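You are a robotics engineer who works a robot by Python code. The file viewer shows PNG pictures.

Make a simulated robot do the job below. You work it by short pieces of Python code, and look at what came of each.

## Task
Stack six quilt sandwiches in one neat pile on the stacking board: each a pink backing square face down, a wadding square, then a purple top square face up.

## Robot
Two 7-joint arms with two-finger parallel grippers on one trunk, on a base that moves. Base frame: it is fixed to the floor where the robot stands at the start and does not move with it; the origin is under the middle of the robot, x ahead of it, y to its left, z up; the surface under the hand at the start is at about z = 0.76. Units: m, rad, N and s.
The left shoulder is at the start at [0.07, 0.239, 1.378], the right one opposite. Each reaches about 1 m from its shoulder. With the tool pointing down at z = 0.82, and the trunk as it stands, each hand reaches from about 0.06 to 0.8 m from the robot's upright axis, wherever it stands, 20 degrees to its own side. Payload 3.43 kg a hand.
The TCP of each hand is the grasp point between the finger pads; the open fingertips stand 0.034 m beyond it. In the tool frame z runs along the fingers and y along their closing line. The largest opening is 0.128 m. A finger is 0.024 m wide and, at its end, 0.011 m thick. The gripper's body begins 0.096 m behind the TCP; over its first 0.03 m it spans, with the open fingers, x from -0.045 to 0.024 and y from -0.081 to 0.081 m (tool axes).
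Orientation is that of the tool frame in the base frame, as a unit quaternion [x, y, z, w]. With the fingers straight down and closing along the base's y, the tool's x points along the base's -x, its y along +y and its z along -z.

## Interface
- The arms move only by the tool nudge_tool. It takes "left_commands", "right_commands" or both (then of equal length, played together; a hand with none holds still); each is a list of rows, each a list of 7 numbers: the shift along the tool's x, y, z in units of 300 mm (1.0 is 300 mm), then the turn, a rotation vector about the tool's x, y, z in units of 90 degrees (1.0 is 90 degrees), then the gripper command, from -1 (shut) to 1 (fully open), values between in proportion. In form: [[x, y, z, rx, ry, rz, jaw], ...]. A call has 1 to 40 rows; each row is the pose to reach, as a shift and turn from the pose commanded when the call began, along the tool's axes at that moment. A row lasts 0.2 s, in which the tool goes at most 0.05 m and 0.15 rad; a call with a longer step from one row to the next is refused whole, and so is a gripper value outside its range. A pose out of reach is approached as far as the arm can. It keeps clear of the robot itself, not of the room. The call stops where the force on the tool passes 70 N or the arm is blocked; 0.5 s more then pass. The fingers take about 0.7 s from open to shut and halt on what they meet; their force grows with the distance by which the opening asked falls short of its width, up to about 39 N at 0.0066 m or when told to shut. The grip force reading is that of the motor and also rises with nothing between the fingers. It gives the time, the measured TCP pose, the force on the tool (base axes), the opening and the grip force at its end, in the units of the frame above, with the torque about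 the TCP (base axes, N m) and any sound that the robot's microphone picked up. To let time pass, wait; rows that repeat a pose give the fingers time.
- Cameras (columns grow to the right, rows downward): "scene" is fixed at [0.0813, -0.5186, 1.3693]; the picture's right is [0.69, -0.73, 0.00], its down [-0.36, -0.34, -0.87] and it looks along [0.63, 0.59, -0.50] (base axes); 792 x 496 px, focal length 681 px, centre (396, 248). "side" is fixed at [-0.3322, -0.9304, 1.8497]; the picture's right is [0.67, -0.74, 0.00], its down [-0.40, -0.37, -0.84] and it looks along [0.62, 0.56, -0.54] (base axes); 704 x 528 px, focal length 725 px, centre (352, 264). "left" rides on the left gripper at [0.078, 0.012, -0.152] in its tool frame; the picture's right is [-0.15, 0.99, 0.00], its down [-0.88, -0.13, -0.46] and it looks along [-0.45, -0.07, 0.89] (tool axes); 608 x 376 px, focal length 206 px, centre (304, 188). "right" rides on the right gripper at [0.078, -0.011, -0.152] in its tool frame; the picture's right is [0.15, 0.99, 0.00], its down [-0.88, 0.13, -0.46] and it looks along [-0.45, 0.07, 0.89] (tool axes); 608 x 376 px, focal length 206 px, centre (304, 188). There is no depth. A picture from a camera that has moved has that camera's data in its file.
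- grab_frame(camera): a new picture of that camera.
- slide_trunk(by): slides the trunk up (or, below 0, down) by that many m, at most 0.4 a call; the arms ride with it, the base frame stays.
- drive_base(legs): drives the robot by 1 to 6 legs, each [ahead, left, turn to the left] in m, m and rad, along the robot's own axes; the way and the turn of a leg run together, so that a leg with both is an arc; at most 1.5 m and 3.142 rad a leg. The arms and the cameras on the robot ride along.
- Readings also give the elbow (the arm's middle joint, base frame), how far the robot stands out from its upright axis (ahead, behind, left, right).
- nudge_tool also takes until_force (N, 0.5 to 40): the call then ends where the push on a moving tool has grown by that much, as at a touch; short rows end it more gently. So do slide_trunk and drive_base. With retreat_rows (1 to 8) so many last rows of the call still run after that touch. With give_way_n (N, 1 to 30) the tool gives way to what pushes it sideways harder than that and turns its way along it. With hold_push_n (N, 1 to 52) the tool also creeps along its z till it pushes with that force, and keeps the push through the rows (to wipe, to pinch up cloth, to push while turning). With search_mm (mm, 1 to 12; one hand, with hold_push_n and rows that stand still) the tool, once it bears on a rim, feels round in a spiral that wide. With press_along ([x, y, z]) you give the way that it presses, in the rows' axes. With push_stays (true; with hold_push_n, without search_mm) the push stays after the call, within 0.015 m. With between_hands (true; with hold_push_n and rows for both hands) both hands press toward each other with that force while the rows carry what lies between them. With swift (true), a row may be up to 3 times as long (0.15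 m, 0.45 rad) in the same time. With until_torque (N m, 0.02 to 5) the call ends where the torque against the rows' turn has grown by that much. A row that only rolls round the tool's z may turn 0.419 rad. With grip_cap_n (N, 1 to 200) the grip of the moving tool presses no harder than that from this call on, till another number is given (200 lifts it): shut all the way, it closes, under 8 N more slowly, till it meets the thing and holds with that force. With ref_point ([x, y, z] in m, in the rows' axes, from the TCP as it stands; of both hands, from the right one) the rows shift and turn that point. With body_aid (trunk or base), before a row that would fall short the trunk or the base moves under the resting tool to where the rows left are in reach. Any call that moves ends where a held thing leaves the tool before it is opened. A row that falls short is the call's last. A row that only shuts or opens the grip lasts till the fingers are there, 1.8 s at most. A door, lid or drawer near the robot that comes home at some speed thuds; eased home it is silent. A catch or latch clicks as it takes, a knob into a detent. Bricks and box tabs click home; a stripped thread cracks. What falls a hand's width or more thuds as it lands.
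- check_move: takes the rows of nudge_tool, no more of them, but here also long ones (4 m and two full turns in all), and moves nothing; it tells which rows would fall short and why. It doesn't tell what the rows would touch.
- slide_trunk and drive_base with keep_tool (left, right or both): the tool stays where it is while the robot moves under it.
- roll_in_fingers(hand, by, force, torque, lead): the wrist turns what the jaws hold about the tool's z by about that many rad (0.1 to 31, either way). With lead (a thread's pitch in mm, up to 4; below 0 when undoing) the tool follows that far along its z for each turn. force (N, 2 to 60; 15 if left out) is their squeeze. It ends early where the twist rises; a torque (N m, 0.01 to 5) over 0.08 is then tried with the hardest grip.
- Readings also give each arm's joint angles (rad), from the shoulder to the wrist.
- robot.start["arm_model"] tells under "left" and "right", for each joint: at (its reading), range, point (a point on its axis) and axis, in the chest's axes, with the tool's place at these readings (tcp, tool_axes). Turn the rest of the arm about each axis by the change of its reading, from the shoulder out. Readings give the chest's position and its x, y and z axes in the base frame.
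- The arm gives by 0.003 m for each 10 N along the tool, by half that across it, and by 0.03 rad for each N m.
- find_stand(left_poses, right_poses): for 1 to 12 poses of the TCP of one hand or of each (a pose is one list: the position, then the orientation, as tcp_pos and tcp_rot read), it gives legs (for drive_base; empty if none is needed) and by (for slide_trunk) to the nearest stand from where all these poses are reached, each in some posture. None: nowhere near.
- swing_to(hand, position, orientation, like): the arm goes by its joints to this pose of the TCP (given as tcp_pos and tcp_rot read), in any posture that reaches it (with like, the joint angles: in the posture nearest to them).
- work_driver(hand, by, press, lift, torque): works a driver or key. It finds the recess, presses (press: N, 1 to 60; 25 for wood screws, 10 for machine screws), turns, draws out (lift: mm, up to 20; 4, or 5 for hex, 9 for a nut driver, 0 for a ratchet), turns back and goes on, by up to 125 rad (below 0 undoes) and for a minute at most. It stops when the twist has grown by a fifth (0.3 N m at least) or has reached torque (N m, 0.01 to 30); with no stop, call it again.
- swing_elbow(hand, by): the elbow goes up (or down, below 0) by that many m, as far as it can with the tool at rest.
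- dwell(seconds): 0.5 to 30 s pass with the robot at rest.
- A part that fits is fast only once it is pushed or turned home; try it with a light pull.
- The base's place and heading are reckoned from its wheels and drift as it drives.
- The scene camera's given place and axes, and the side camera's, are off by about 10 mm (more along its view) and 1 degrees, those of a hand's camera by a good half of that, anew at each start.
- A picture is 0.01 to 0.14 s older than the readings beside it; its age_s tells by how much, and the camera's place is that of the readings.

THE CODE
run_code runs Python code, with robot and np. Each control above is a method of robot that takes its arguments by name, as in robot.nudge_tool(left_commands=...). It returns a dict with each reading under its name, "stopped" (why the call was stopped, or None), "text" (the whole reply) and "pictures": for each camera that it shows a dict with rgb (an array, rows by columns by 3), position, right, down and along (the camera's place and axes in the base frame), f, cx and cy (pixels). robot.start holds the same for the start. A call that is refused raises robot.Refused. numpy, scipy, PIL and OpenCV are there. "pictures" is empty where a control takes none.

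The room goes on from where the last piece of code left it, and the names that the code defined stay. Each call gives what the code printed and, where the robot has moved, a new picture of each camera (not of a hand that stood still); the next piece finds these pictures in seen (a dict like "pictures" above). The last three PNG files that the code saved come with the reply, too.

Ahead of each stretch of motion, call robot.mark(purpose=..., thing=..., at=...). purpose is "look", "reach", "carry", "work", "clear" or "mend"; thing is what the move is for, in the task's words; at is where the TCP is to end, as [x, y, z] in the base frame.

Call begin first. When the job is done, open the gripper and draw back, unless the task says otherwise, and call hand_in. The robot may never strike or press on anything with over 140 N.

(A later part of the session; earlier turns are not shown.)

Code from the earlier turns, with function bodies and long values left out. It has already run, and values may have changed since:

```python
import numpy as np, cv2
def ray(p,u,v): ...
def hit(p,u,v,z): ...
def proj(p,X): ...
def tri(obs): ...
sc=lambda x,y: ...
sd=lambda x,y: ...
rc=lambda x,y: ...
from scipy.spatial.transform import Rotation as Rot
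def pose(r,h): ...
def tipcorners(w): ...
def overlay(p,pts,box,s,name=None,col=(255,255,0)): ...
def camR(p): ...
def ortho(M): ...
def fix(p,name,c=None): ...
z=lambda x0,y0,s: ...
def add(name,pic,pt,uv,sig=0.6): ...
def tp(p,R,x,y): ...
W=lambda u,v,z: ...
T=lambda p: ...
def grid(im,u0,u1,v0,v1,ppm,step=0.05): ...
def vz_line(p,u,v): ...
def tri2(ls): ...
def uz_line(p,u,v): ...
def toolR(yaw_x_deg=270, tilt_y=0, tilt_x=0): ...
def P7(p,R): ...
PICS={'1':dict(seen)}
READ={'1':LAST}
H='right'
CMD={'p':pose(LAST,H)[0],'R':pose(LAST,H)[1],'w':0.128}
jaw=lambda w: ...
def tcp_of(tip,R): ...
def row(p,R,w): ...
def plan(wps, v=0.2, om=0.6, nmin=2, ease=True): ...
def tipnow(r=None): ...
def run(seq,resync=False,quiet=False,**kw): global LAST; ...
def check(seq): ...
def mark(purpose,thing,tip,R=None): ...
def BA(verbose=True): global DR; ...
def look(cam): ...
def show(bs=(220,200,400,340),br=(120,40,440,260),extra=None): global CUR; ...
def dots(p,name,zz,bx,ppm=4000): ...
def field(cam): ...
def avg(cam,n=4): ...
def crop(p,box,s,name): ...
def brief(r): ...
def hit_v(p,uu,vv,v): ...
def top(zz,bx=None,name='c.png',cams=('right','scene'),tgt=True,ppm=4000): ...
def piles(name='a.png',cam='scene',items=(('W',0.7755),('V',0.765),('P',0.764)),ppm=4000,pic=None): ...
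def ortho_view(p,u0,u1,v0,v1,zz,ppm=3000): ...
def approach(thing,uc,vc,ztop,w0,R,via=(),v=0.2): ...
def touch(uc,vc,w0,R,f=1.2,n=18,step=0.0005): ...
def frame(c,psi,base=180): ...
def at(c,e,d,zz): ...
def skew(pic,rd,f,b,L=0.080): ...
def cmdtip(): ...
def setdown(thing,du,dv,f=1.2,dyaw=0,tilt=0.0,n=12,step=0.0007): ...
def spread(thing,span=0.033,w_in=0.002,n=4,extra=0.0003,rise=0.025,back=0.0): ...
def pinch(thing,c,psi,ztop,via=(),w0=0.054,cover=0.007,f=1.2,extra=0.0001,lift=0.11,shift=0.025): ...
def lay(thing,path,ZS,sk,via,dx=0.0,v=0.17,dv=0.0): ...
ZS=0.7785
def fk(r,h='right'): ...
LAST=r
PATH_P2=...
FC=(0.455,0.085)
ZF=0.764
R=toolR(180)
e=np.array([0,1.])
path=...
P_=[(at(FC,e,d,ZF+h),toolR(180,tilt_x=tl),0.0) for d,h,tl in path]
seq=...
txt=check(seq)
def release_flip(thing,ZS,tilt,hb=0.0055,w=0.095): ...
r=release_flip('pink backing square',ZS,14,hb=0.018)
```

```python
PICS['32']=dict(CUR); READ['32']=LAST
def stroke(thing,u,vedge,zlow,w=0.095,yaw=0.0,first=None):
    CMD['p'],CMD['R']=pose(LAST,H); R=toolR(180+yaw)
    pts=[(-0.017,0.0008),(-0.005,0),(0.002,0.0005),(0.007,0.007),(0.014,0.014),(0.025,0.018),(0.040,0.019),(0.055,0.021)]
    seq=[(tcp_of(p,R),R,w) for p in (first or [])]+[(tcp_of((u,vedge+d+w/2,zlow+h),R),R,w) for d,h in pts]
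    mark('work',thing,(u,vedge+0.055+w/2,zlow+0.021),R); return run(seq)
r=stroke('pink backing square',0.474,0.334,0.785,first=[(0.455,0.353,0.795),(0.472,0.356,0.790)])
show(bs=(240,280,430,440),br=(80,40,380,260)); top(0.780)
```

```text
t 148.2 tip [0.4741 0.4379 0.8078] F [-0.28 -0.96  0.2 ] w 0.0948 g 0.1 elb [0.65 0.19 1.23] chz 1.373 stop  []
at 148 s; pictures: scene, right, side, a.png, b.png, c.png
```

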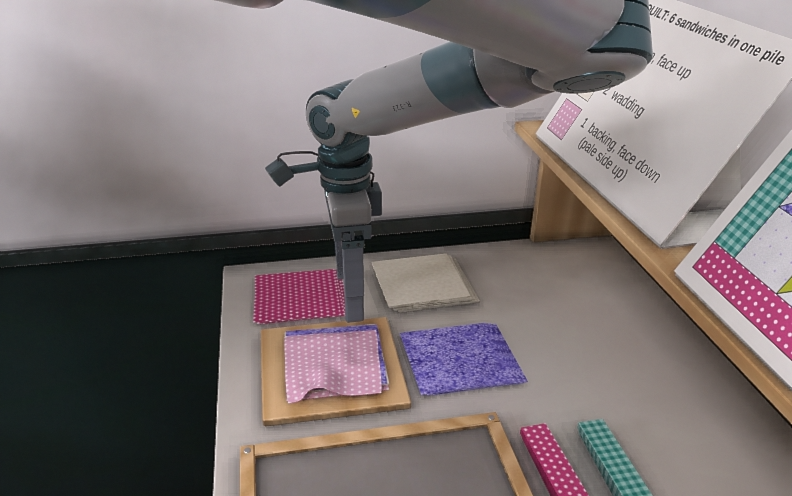

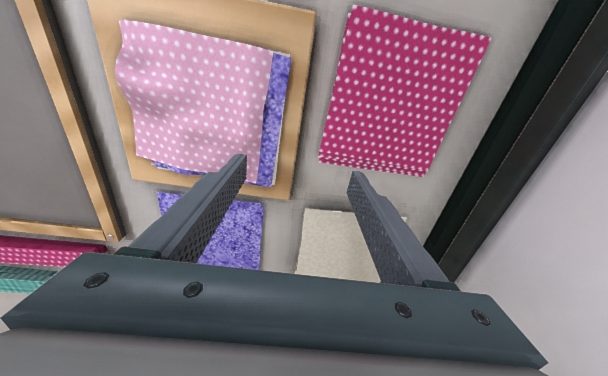

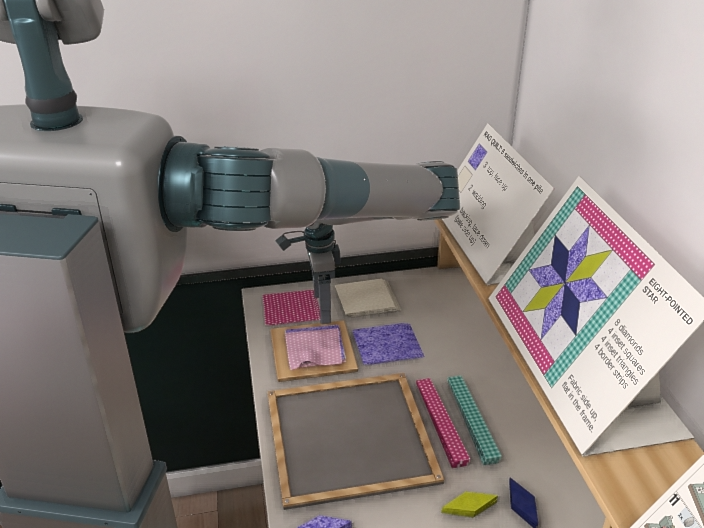

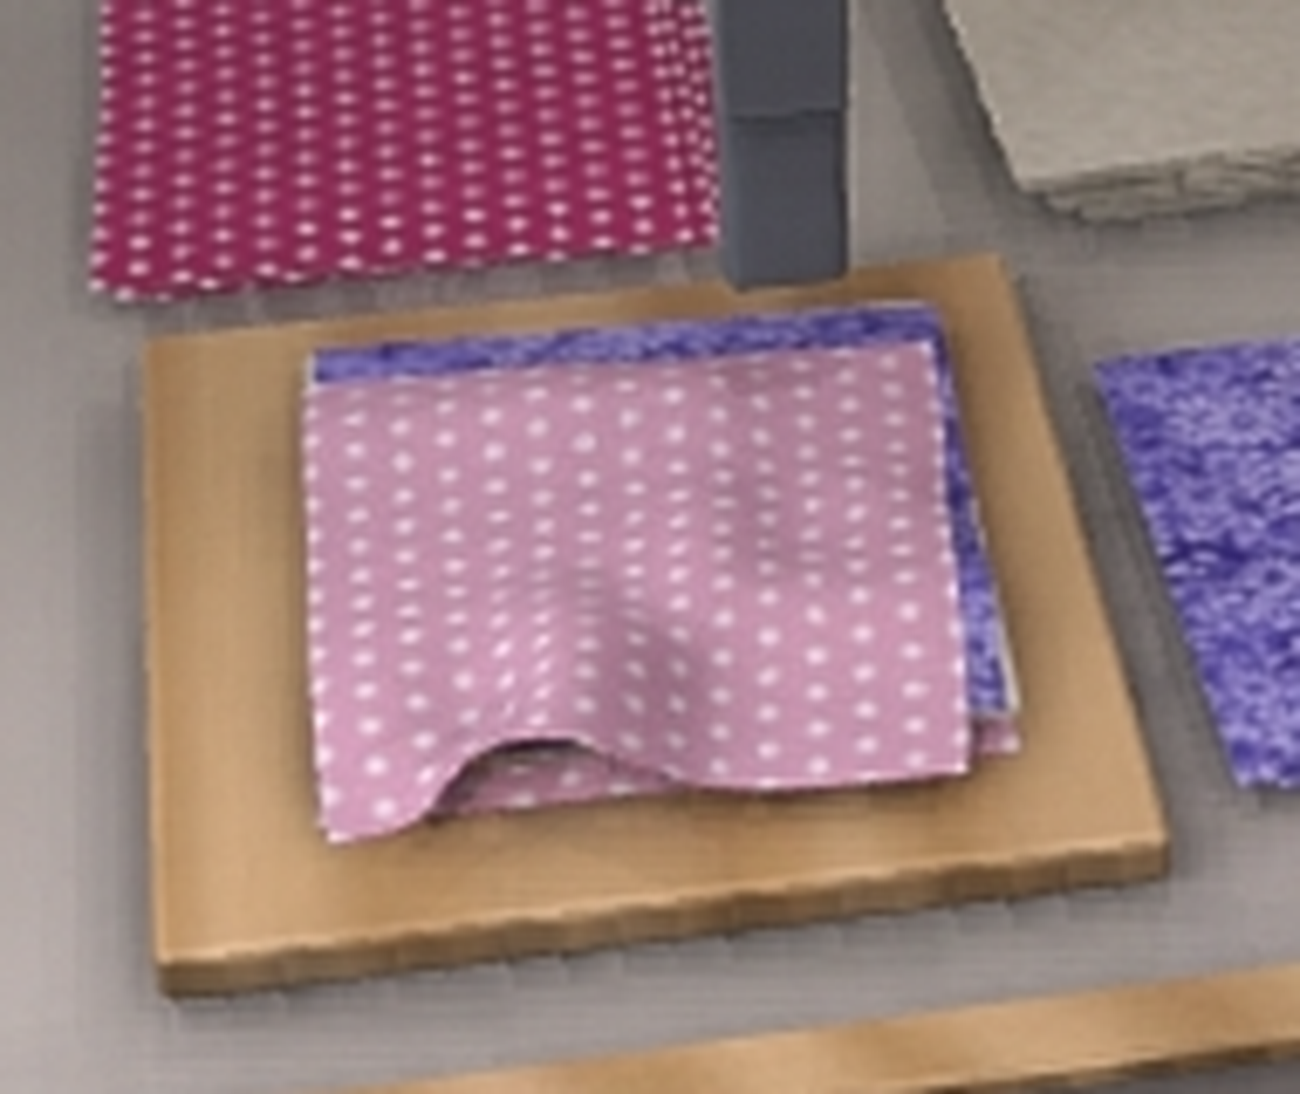

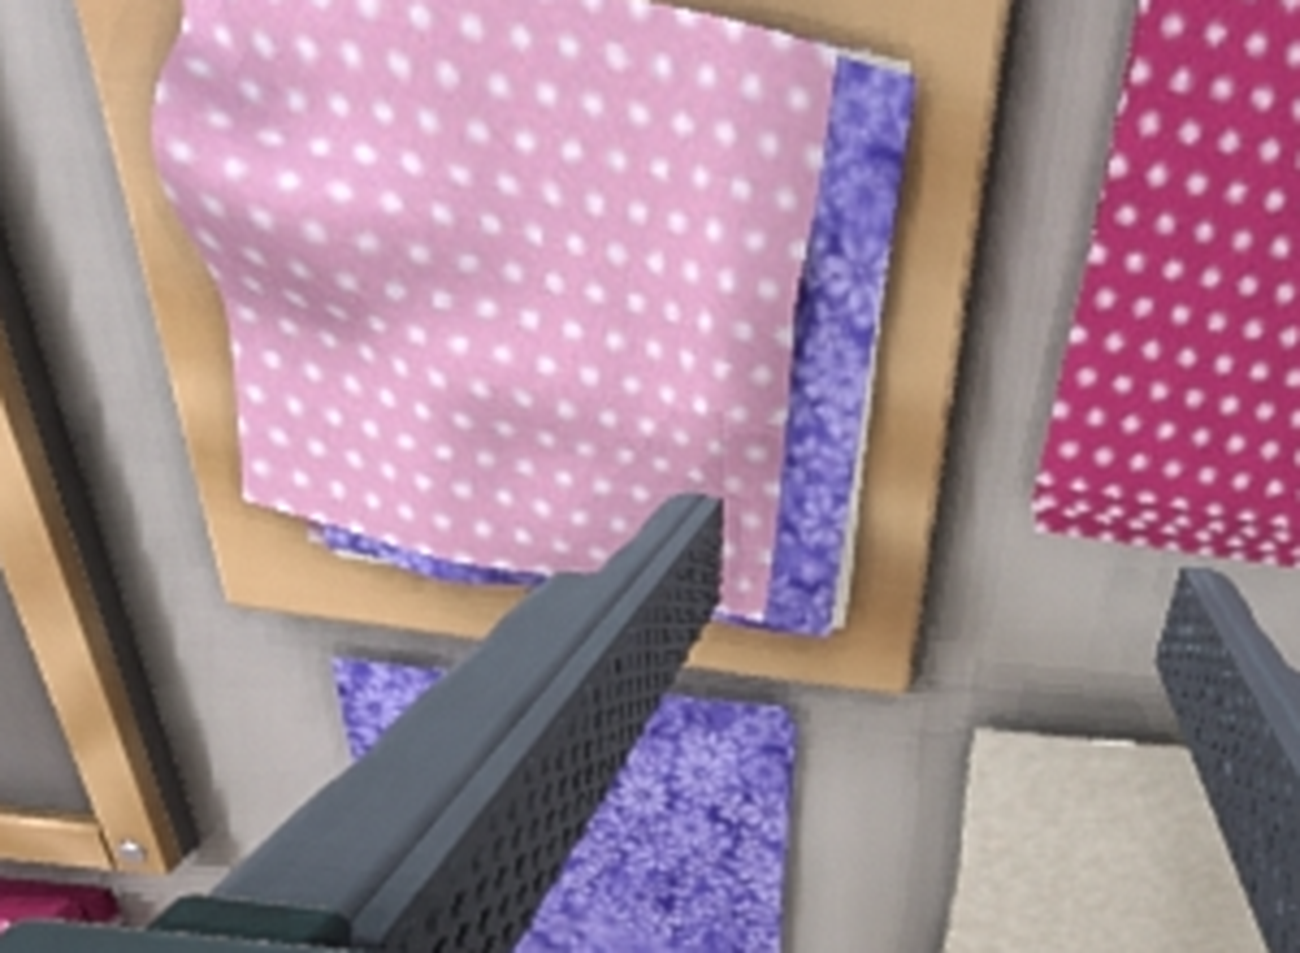

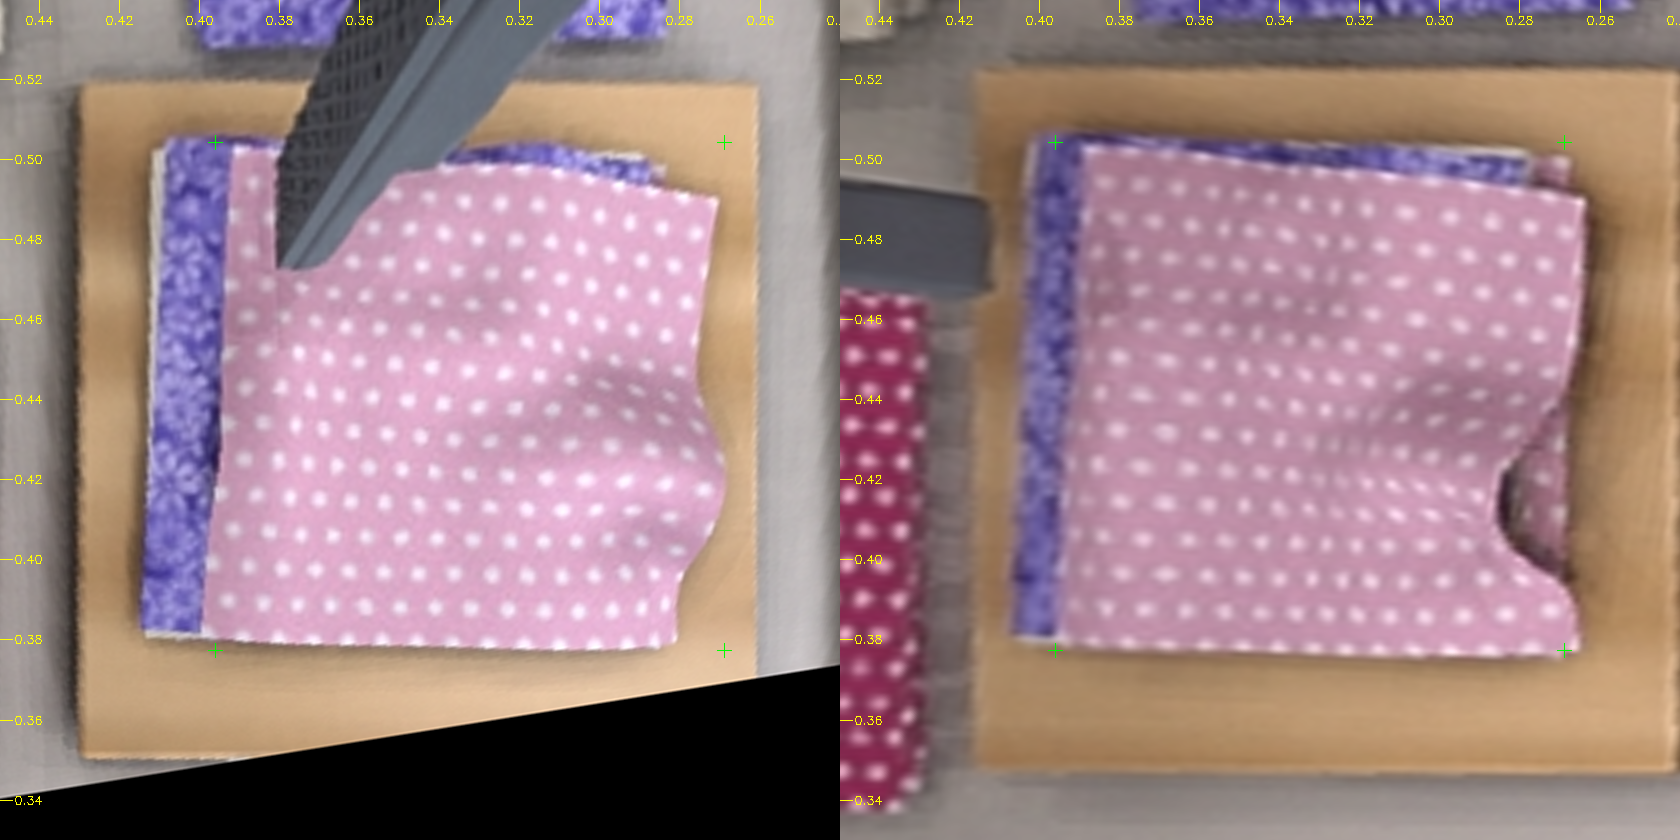

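```python
PICS['33']=dict(CUR); READ['33']=LAST
def goto_touch(thing,c,R,w,ztop,f=1.5,via=(),purpose='mend',v=0.12):
    CMD['p'],CMD['R']=pose(LAST,H)
    mark(purpose,thing,(c[0],c[1],ztop),R)
    seq=plan(list(via)+[((c[0],c[1],ztop+0.010),R,w),((c[0],c[1],ztop+0.003),R,w)],v=v)
    txt=check(seq)
    if 'every row' not in txt: print(txt); raise RuntimeError('reach')
    run(seq)
    err=np.clip(np.array(c)-tipnow()[:2],-0.003,0.003); t0=cmdtip()
    return run([(tcp_of(t0+[*(err*min(i,2)/2),-0.0007*i],R),R,w) for i in range(1,16)],until_force=f)
def onesided(dw,keep=+1,n=2,lag=0.5,extra=0.0003,rise=0.02):
    # change the opening by dw while the finger on the keep*y side stays put
    t0=cmdtip(); Q=CMD['R']; e=T(Q[:,1])[:2]; w0=CMD['w']; seq=[]
    for k in range(1,n+2):
        d=-keep*dw/2*min(k,n)/n; w=w0+dw*min(max(k-lag,0),n)/n
        seq.append((tcp_of(at(t0,e,d,t0[2]-extra),Q),Q,w))
    seq+=[(tcp_of(at(t0,e,d,t0[2]+h),Q),Q,w) for h in(-extra,0.006,rise)]
    return run(seq)
R=toolR(180-2.3,tilt_x=1.5); w=0.035
r=goto_touch('pink backing square',(0.441,0.4078-w/2),R,w,0.779,f=1.5)
if r['stopped']: onesided(-0.0128)
show(bs=(240,280,430,440),br=(100,40,400,260)); top(0.779)
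```

```text
t 149.3 tip [0.4406 0.389  0.7822] F [0.58 0.56 0.2 ] w 0.0351 g 0.1 elb [0.65 0.18 1.21] chz 1.373 stop  []
t 151.7 tip [0.4429 0.3906 0.7773] F [-0.1 -0.7  0.5] w 0.0351 g 0.1 elb [0.64 0.17 1.21] chz 1.3729 stop stopped in row 9 (right hand): the force on the tool changed by as muc []
t 154.2 tip [0.4415 0.3947 0.797 ] F [-0.22  0.46  0.9 ] w 0.0221 g 0.1 elb [0.65 0.18 1.22] chz 1.373 stop  []
at 154 s; pictures: scene, right, side, a.png, b.png, c.png
```

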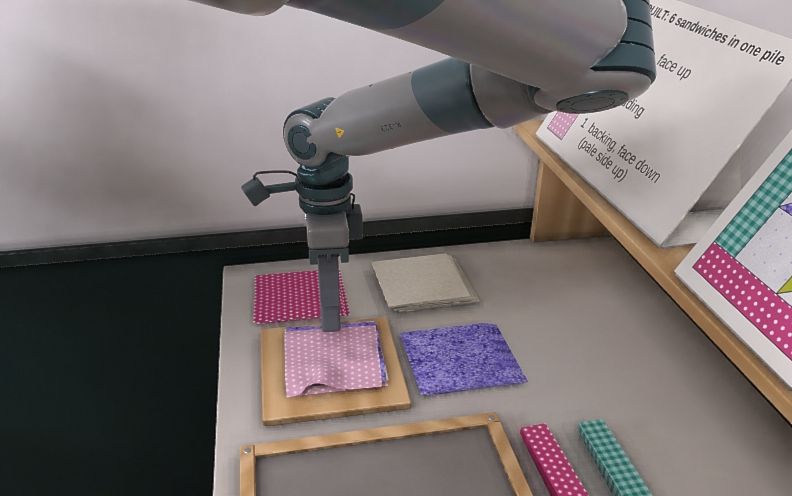

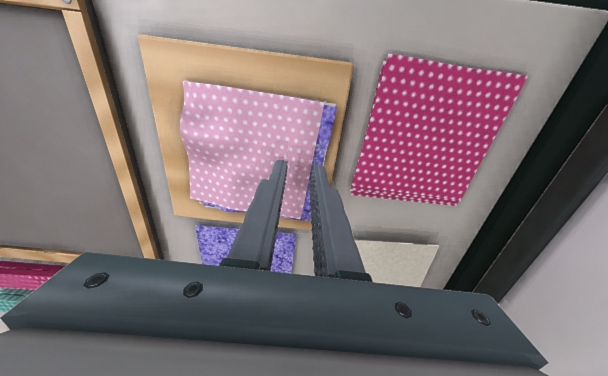

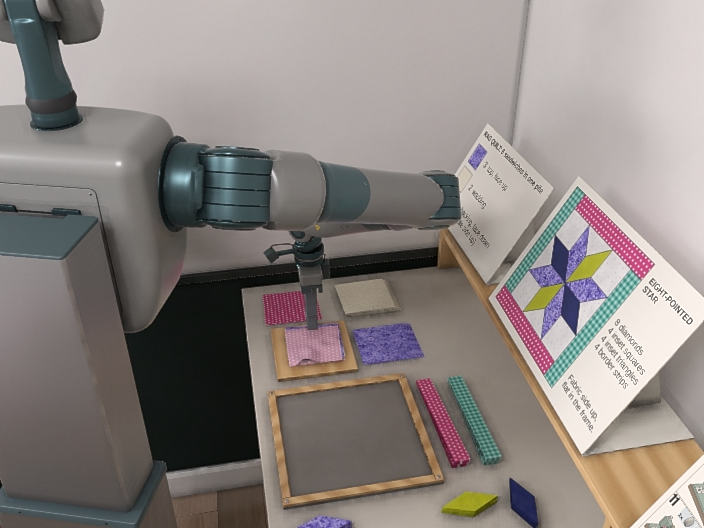

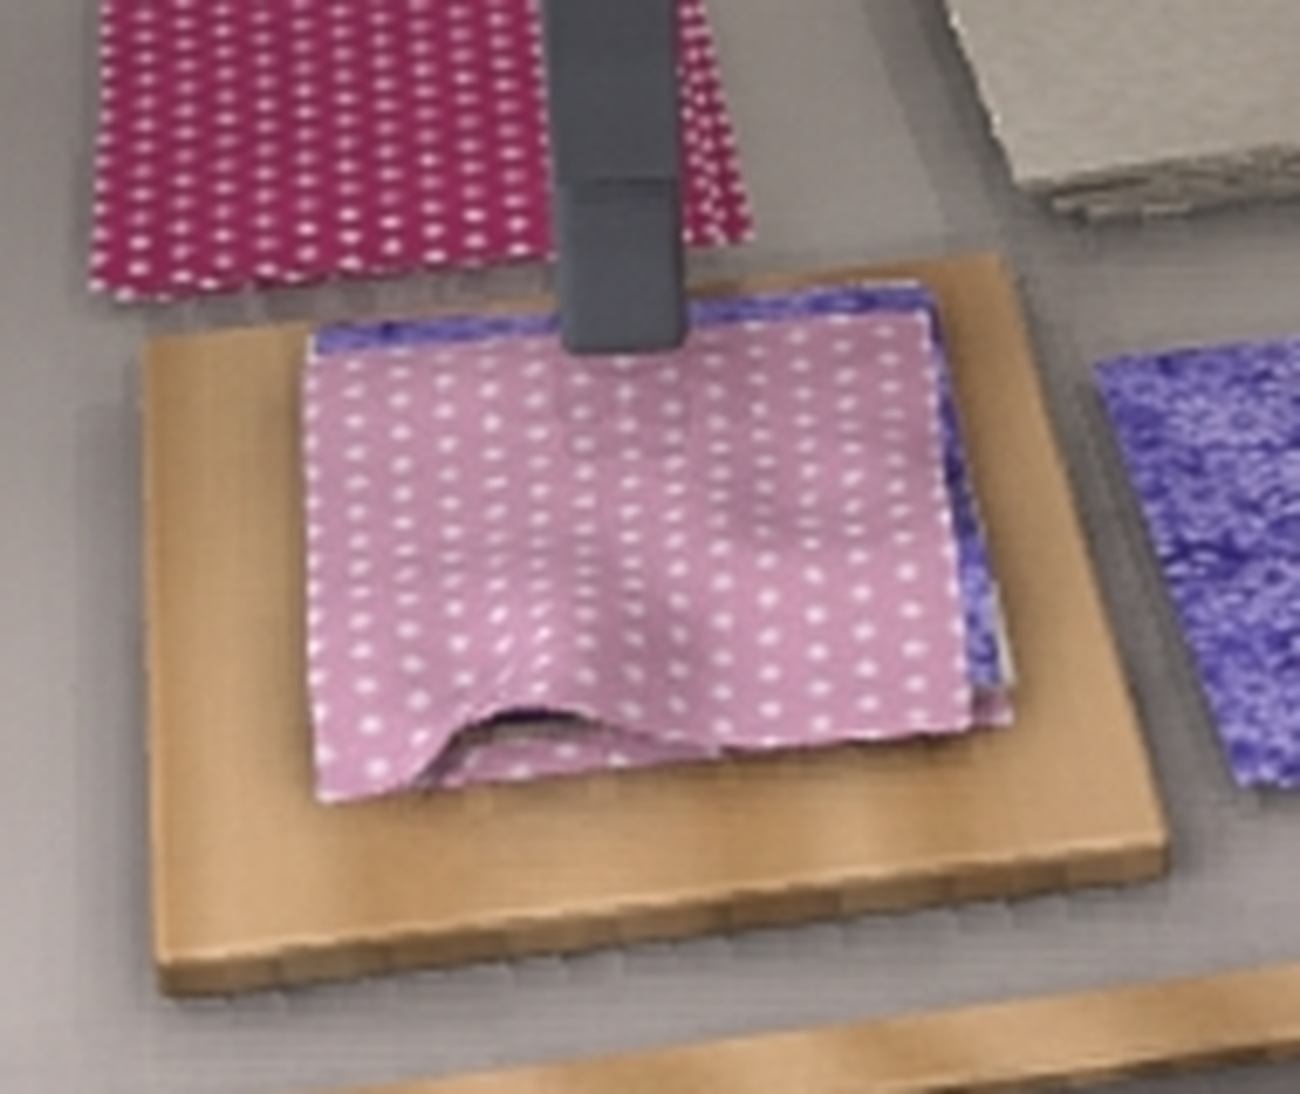

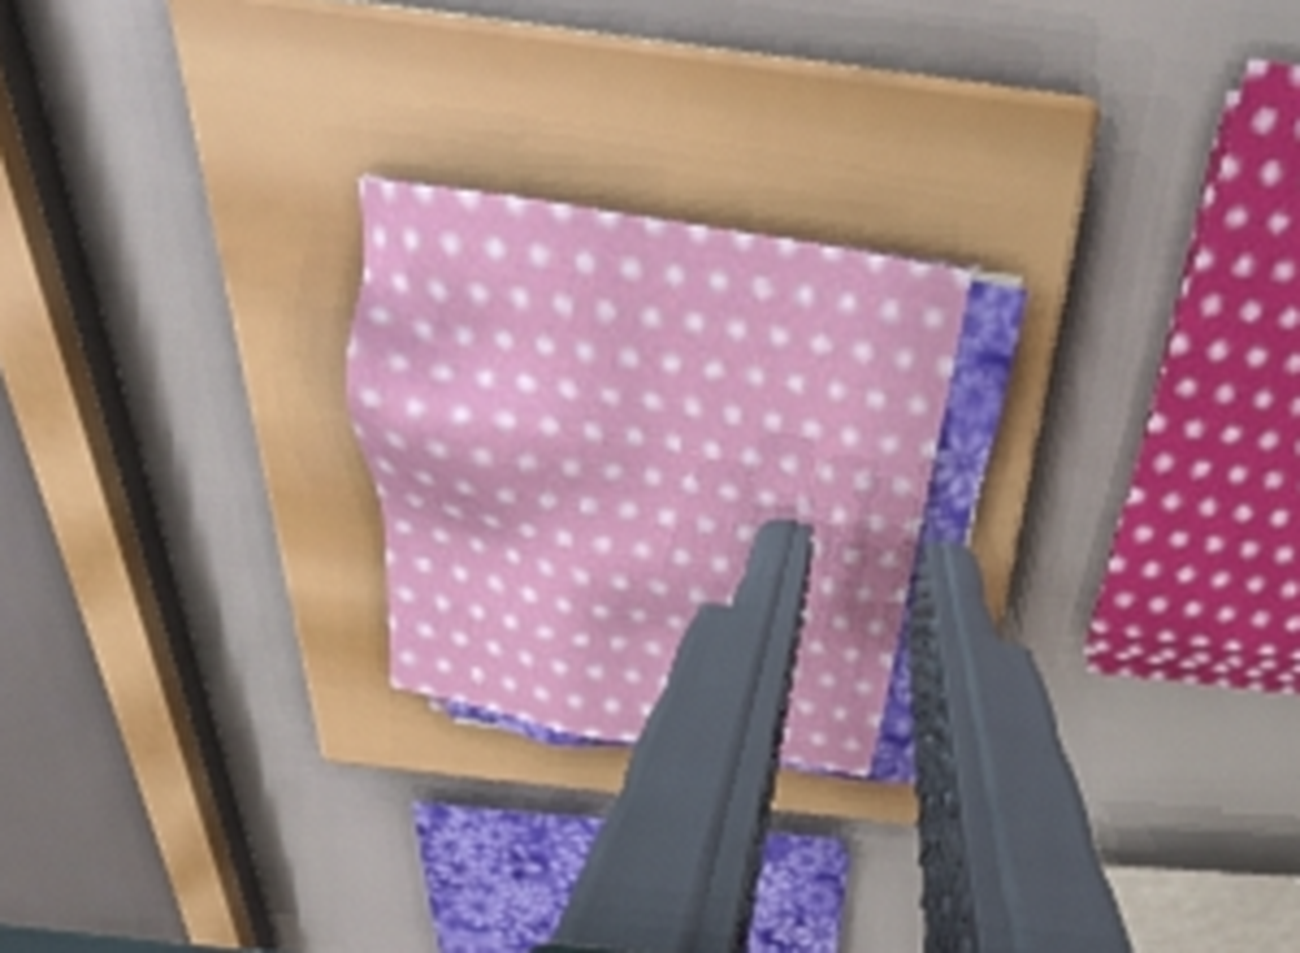

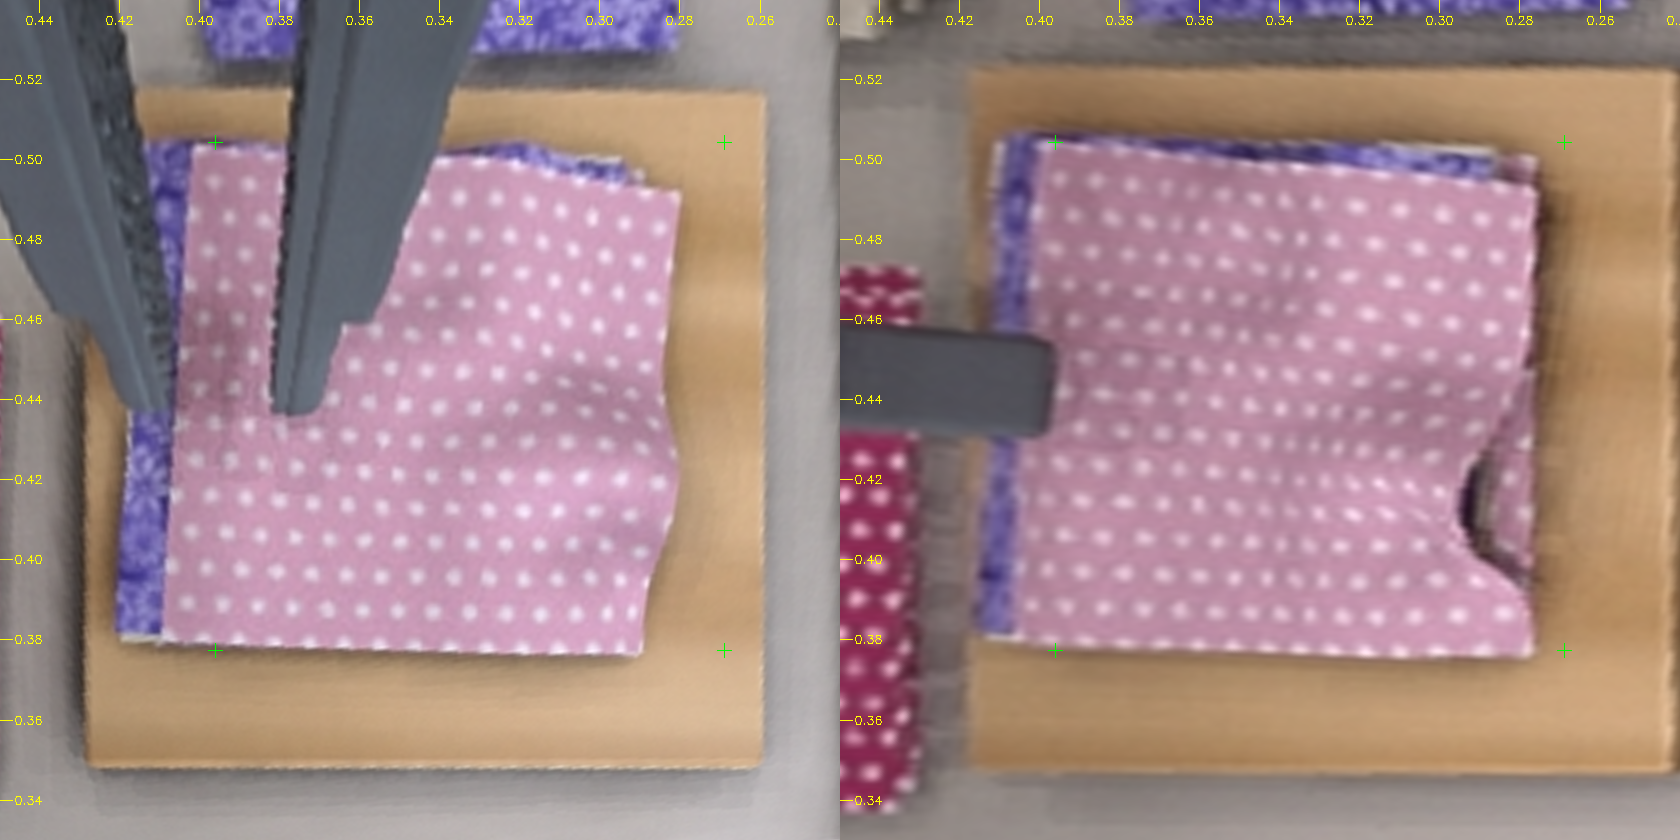

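```python
import inspect
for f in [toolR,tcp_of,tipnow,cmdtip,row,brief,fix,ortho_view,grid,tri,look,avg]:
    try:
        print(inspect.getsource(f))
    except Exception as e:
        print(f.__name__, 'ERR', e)
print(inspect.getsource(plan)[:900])
UC,VC,PSI=0.4415,0.352,-2.3
show(bs=(240,280,430,440),br=(160,40,460,260)); top(0.778)
```

```text
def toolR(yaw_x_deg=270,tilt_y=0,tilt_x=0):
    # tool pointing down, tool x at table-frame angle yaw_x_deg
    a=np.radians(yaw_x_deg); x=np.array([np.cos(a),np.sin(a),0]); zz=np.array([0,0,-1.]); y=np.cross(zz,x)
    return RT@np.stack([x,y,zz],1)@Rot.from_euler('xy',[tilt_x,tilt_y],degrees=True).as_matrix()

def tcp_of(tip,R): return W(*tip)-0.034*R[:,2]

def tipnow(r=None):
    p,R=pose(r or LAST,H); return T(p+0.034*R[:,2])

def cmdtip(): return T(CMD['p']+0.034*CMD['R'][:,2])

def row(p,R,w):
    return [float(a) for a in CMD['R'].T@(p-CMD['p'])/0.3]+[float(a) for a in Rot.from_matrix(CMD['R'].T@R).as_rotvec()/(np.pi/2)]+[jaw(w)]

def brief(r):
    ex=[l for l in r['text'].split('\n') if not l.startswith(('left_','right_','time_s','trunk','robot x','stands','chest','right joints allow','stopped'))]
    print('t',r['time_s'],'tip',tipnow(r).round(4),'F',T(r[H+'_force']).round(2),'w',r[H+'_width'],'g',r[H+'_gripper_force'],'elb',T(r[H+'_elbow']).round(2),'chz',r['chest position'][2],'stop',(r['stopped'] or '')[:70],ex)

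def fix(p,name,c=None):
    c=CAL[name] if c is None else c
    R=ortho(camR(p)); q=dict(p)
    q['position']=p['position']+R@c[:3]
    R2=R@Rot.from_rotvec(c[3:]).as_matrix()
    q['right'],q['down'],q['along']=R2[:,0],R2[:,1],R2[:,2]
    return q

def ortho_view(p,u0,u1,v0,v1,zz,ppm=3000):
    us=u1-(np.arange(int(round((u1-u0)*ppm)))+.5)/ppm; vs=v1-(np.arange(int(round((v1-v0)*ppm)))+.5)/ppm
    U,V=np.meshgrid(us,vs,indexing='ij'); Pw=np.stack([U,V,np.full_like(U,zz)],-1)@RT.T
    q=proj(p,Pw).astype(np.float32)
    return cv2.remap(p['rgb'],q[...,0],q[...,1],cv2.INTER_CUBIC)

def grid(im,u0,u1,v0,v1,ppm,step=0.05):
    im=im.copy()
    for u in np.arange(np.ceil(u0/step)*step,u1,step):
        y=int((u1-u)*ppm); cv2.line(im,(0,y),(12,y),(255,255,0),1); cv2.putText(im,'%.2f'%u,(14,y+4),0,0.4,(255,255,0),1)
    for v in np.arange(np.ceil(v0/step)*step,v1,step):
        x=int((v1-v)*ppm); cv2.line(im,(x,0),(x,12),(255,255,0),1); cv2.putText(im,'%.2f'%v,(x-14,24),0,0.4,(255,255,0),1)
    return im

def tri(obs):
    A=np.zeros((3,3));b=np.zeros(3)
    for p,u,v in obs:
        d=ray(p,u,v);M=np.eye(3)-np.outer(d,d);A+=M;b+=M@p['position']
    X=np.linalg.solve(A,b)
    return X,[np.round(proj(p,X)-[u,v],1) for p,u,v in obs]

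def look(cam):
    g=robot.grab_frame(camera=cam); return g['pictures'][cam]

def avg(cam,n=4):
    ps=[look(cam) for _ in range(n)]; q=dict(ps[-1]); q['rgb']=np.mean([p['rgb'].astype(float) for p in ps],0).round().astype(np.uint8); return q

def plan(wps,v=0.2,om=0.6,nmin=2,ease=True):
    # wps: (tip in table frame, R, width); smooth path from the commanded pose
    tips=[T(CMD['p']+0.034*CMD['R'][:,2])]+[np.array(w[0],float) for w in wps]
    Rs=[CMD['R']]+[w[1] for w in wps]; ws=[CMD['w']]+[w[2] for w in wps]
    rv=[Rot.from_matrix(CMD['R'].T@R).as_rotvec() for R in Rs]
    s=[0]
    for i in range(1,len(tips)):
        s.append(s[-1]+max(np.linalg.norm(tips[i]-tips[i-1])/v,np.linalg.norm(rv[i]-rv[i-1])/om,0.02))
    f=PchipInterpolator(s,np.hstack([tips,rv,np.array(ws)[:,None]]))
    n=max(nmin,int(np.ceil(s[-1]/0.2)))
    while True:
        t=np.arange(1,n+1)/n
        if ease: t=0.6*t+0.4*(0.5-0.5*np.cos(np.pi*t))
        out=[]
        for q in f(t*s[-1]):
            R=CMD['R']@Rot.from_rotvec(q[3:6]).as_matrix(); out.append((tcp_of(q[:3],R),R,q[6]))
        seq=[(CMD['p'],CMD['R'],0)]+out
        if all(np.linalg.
at 154 s; pictures: a.png, b.png, c.png
```

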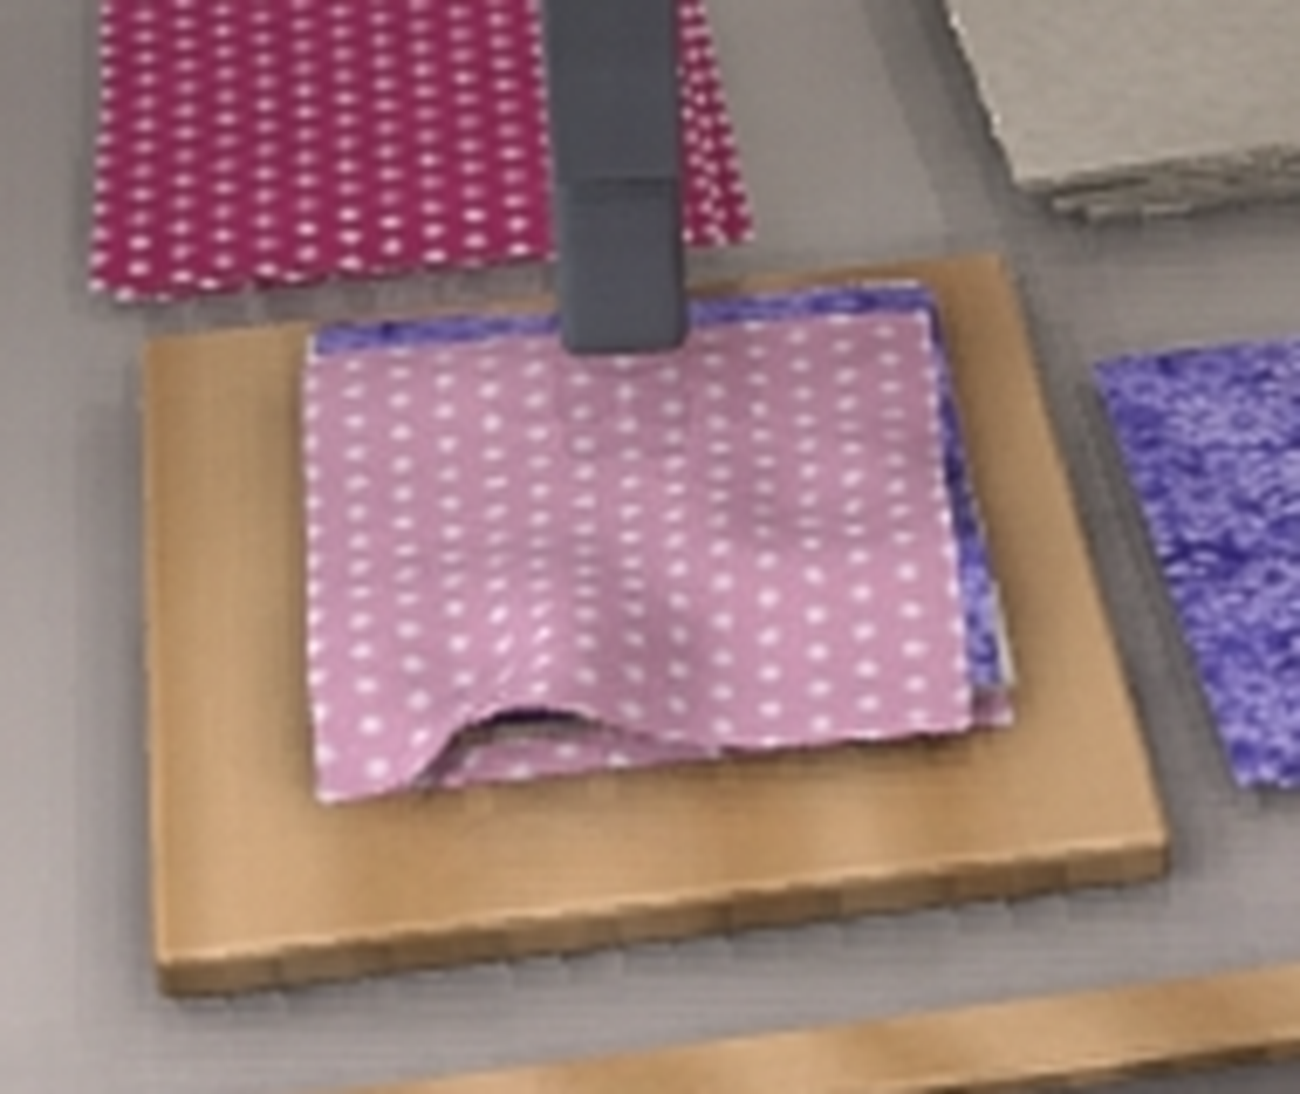

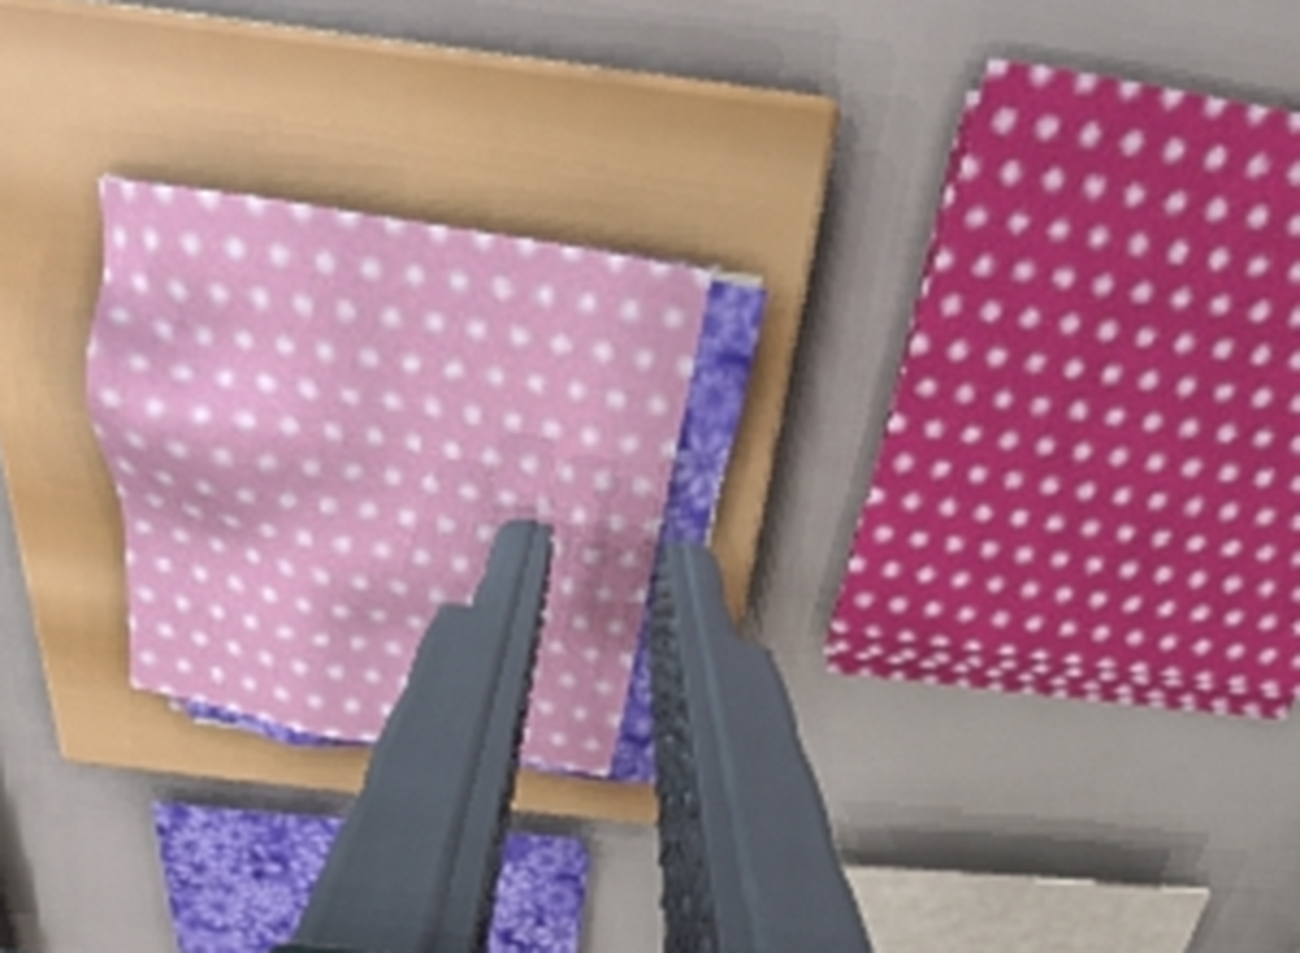

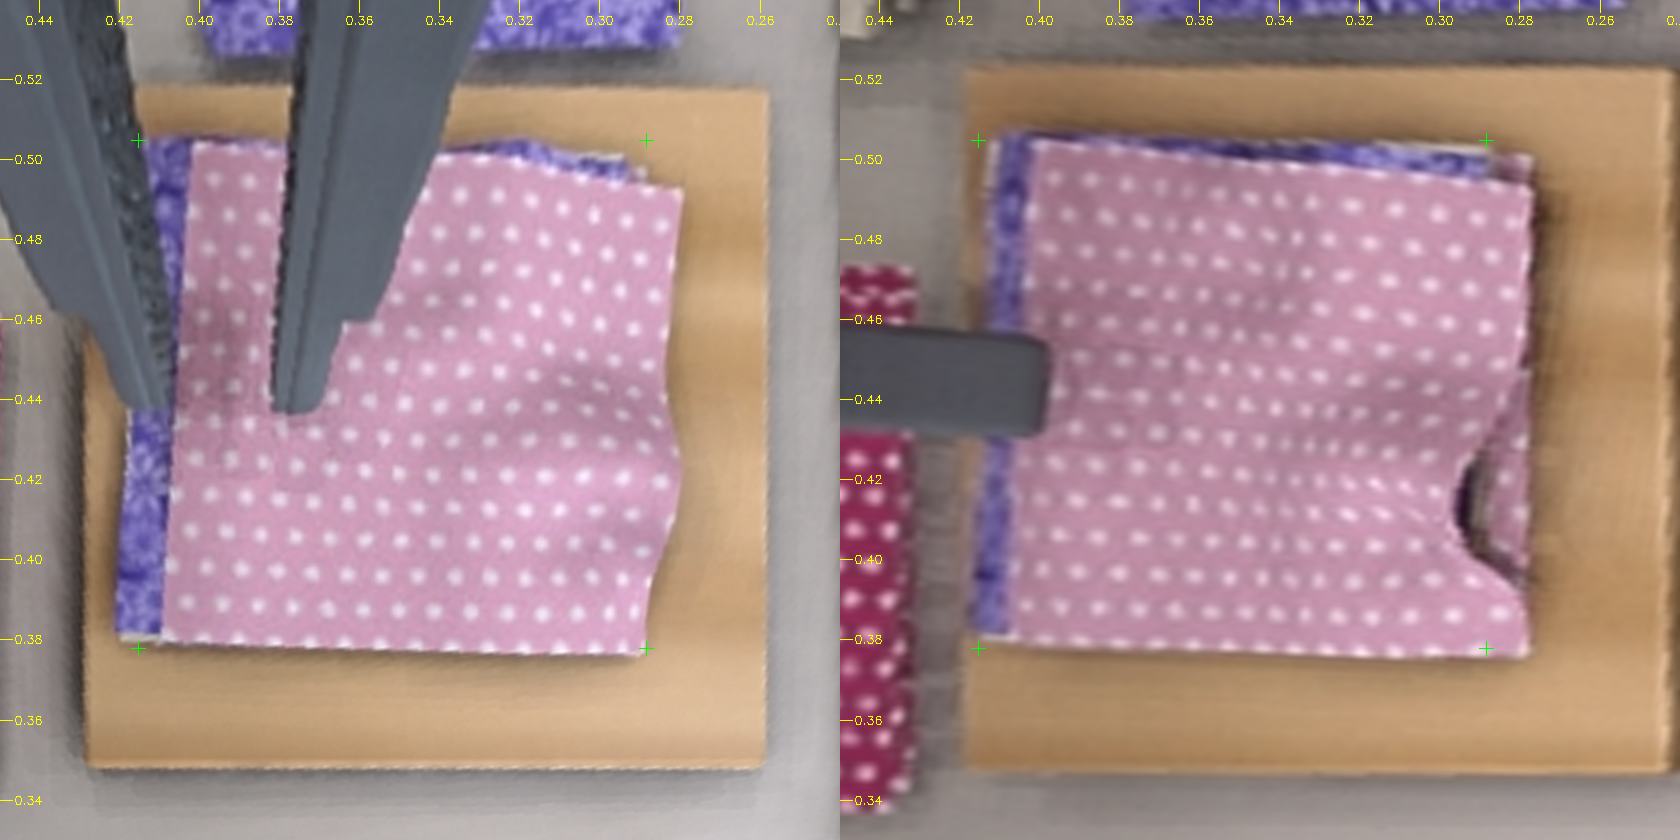

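```python
R=toolR(180-2.3,tilt_x=2.9)
r=goto_touch('pink backing square',(0.4415,0.4005),R,0.022,0.778,f=1.5)
p,Rm=pose(r,H); print('tilt actual',np.degrees(np.arcsin(-Rm[2,1])), 'torque',T(r['right_torque']) if 'right_torque' in r else None)
show(bs=(240,280,430,440),br=(160,40,460,260)); top(0.778)
```

```text
t 155.1 tip [0.4416 0.4017 0.7817] F [-0.06  0.08  0.7 ] w 0.0221 g 0.0 elb [0.64 0.19 1.21] chz 1.373 stop  []
t 157.3 tip [0.4419 0.4014 0.778 ] F [ 0.62 -0.16  1.1 ] w 0.0221 g 0.0 elb [0.64 0.19 1.21] chz 1.3729 stop stopped in row 8 (right hand): the force on the tool changed by as muc []
tilt actual 2.7147955002501445 torque [-0.01002439 -0.01998779 -0.02      ]
at 157 s; pictures: scene, right, side, a.png, b.png, c.png
```

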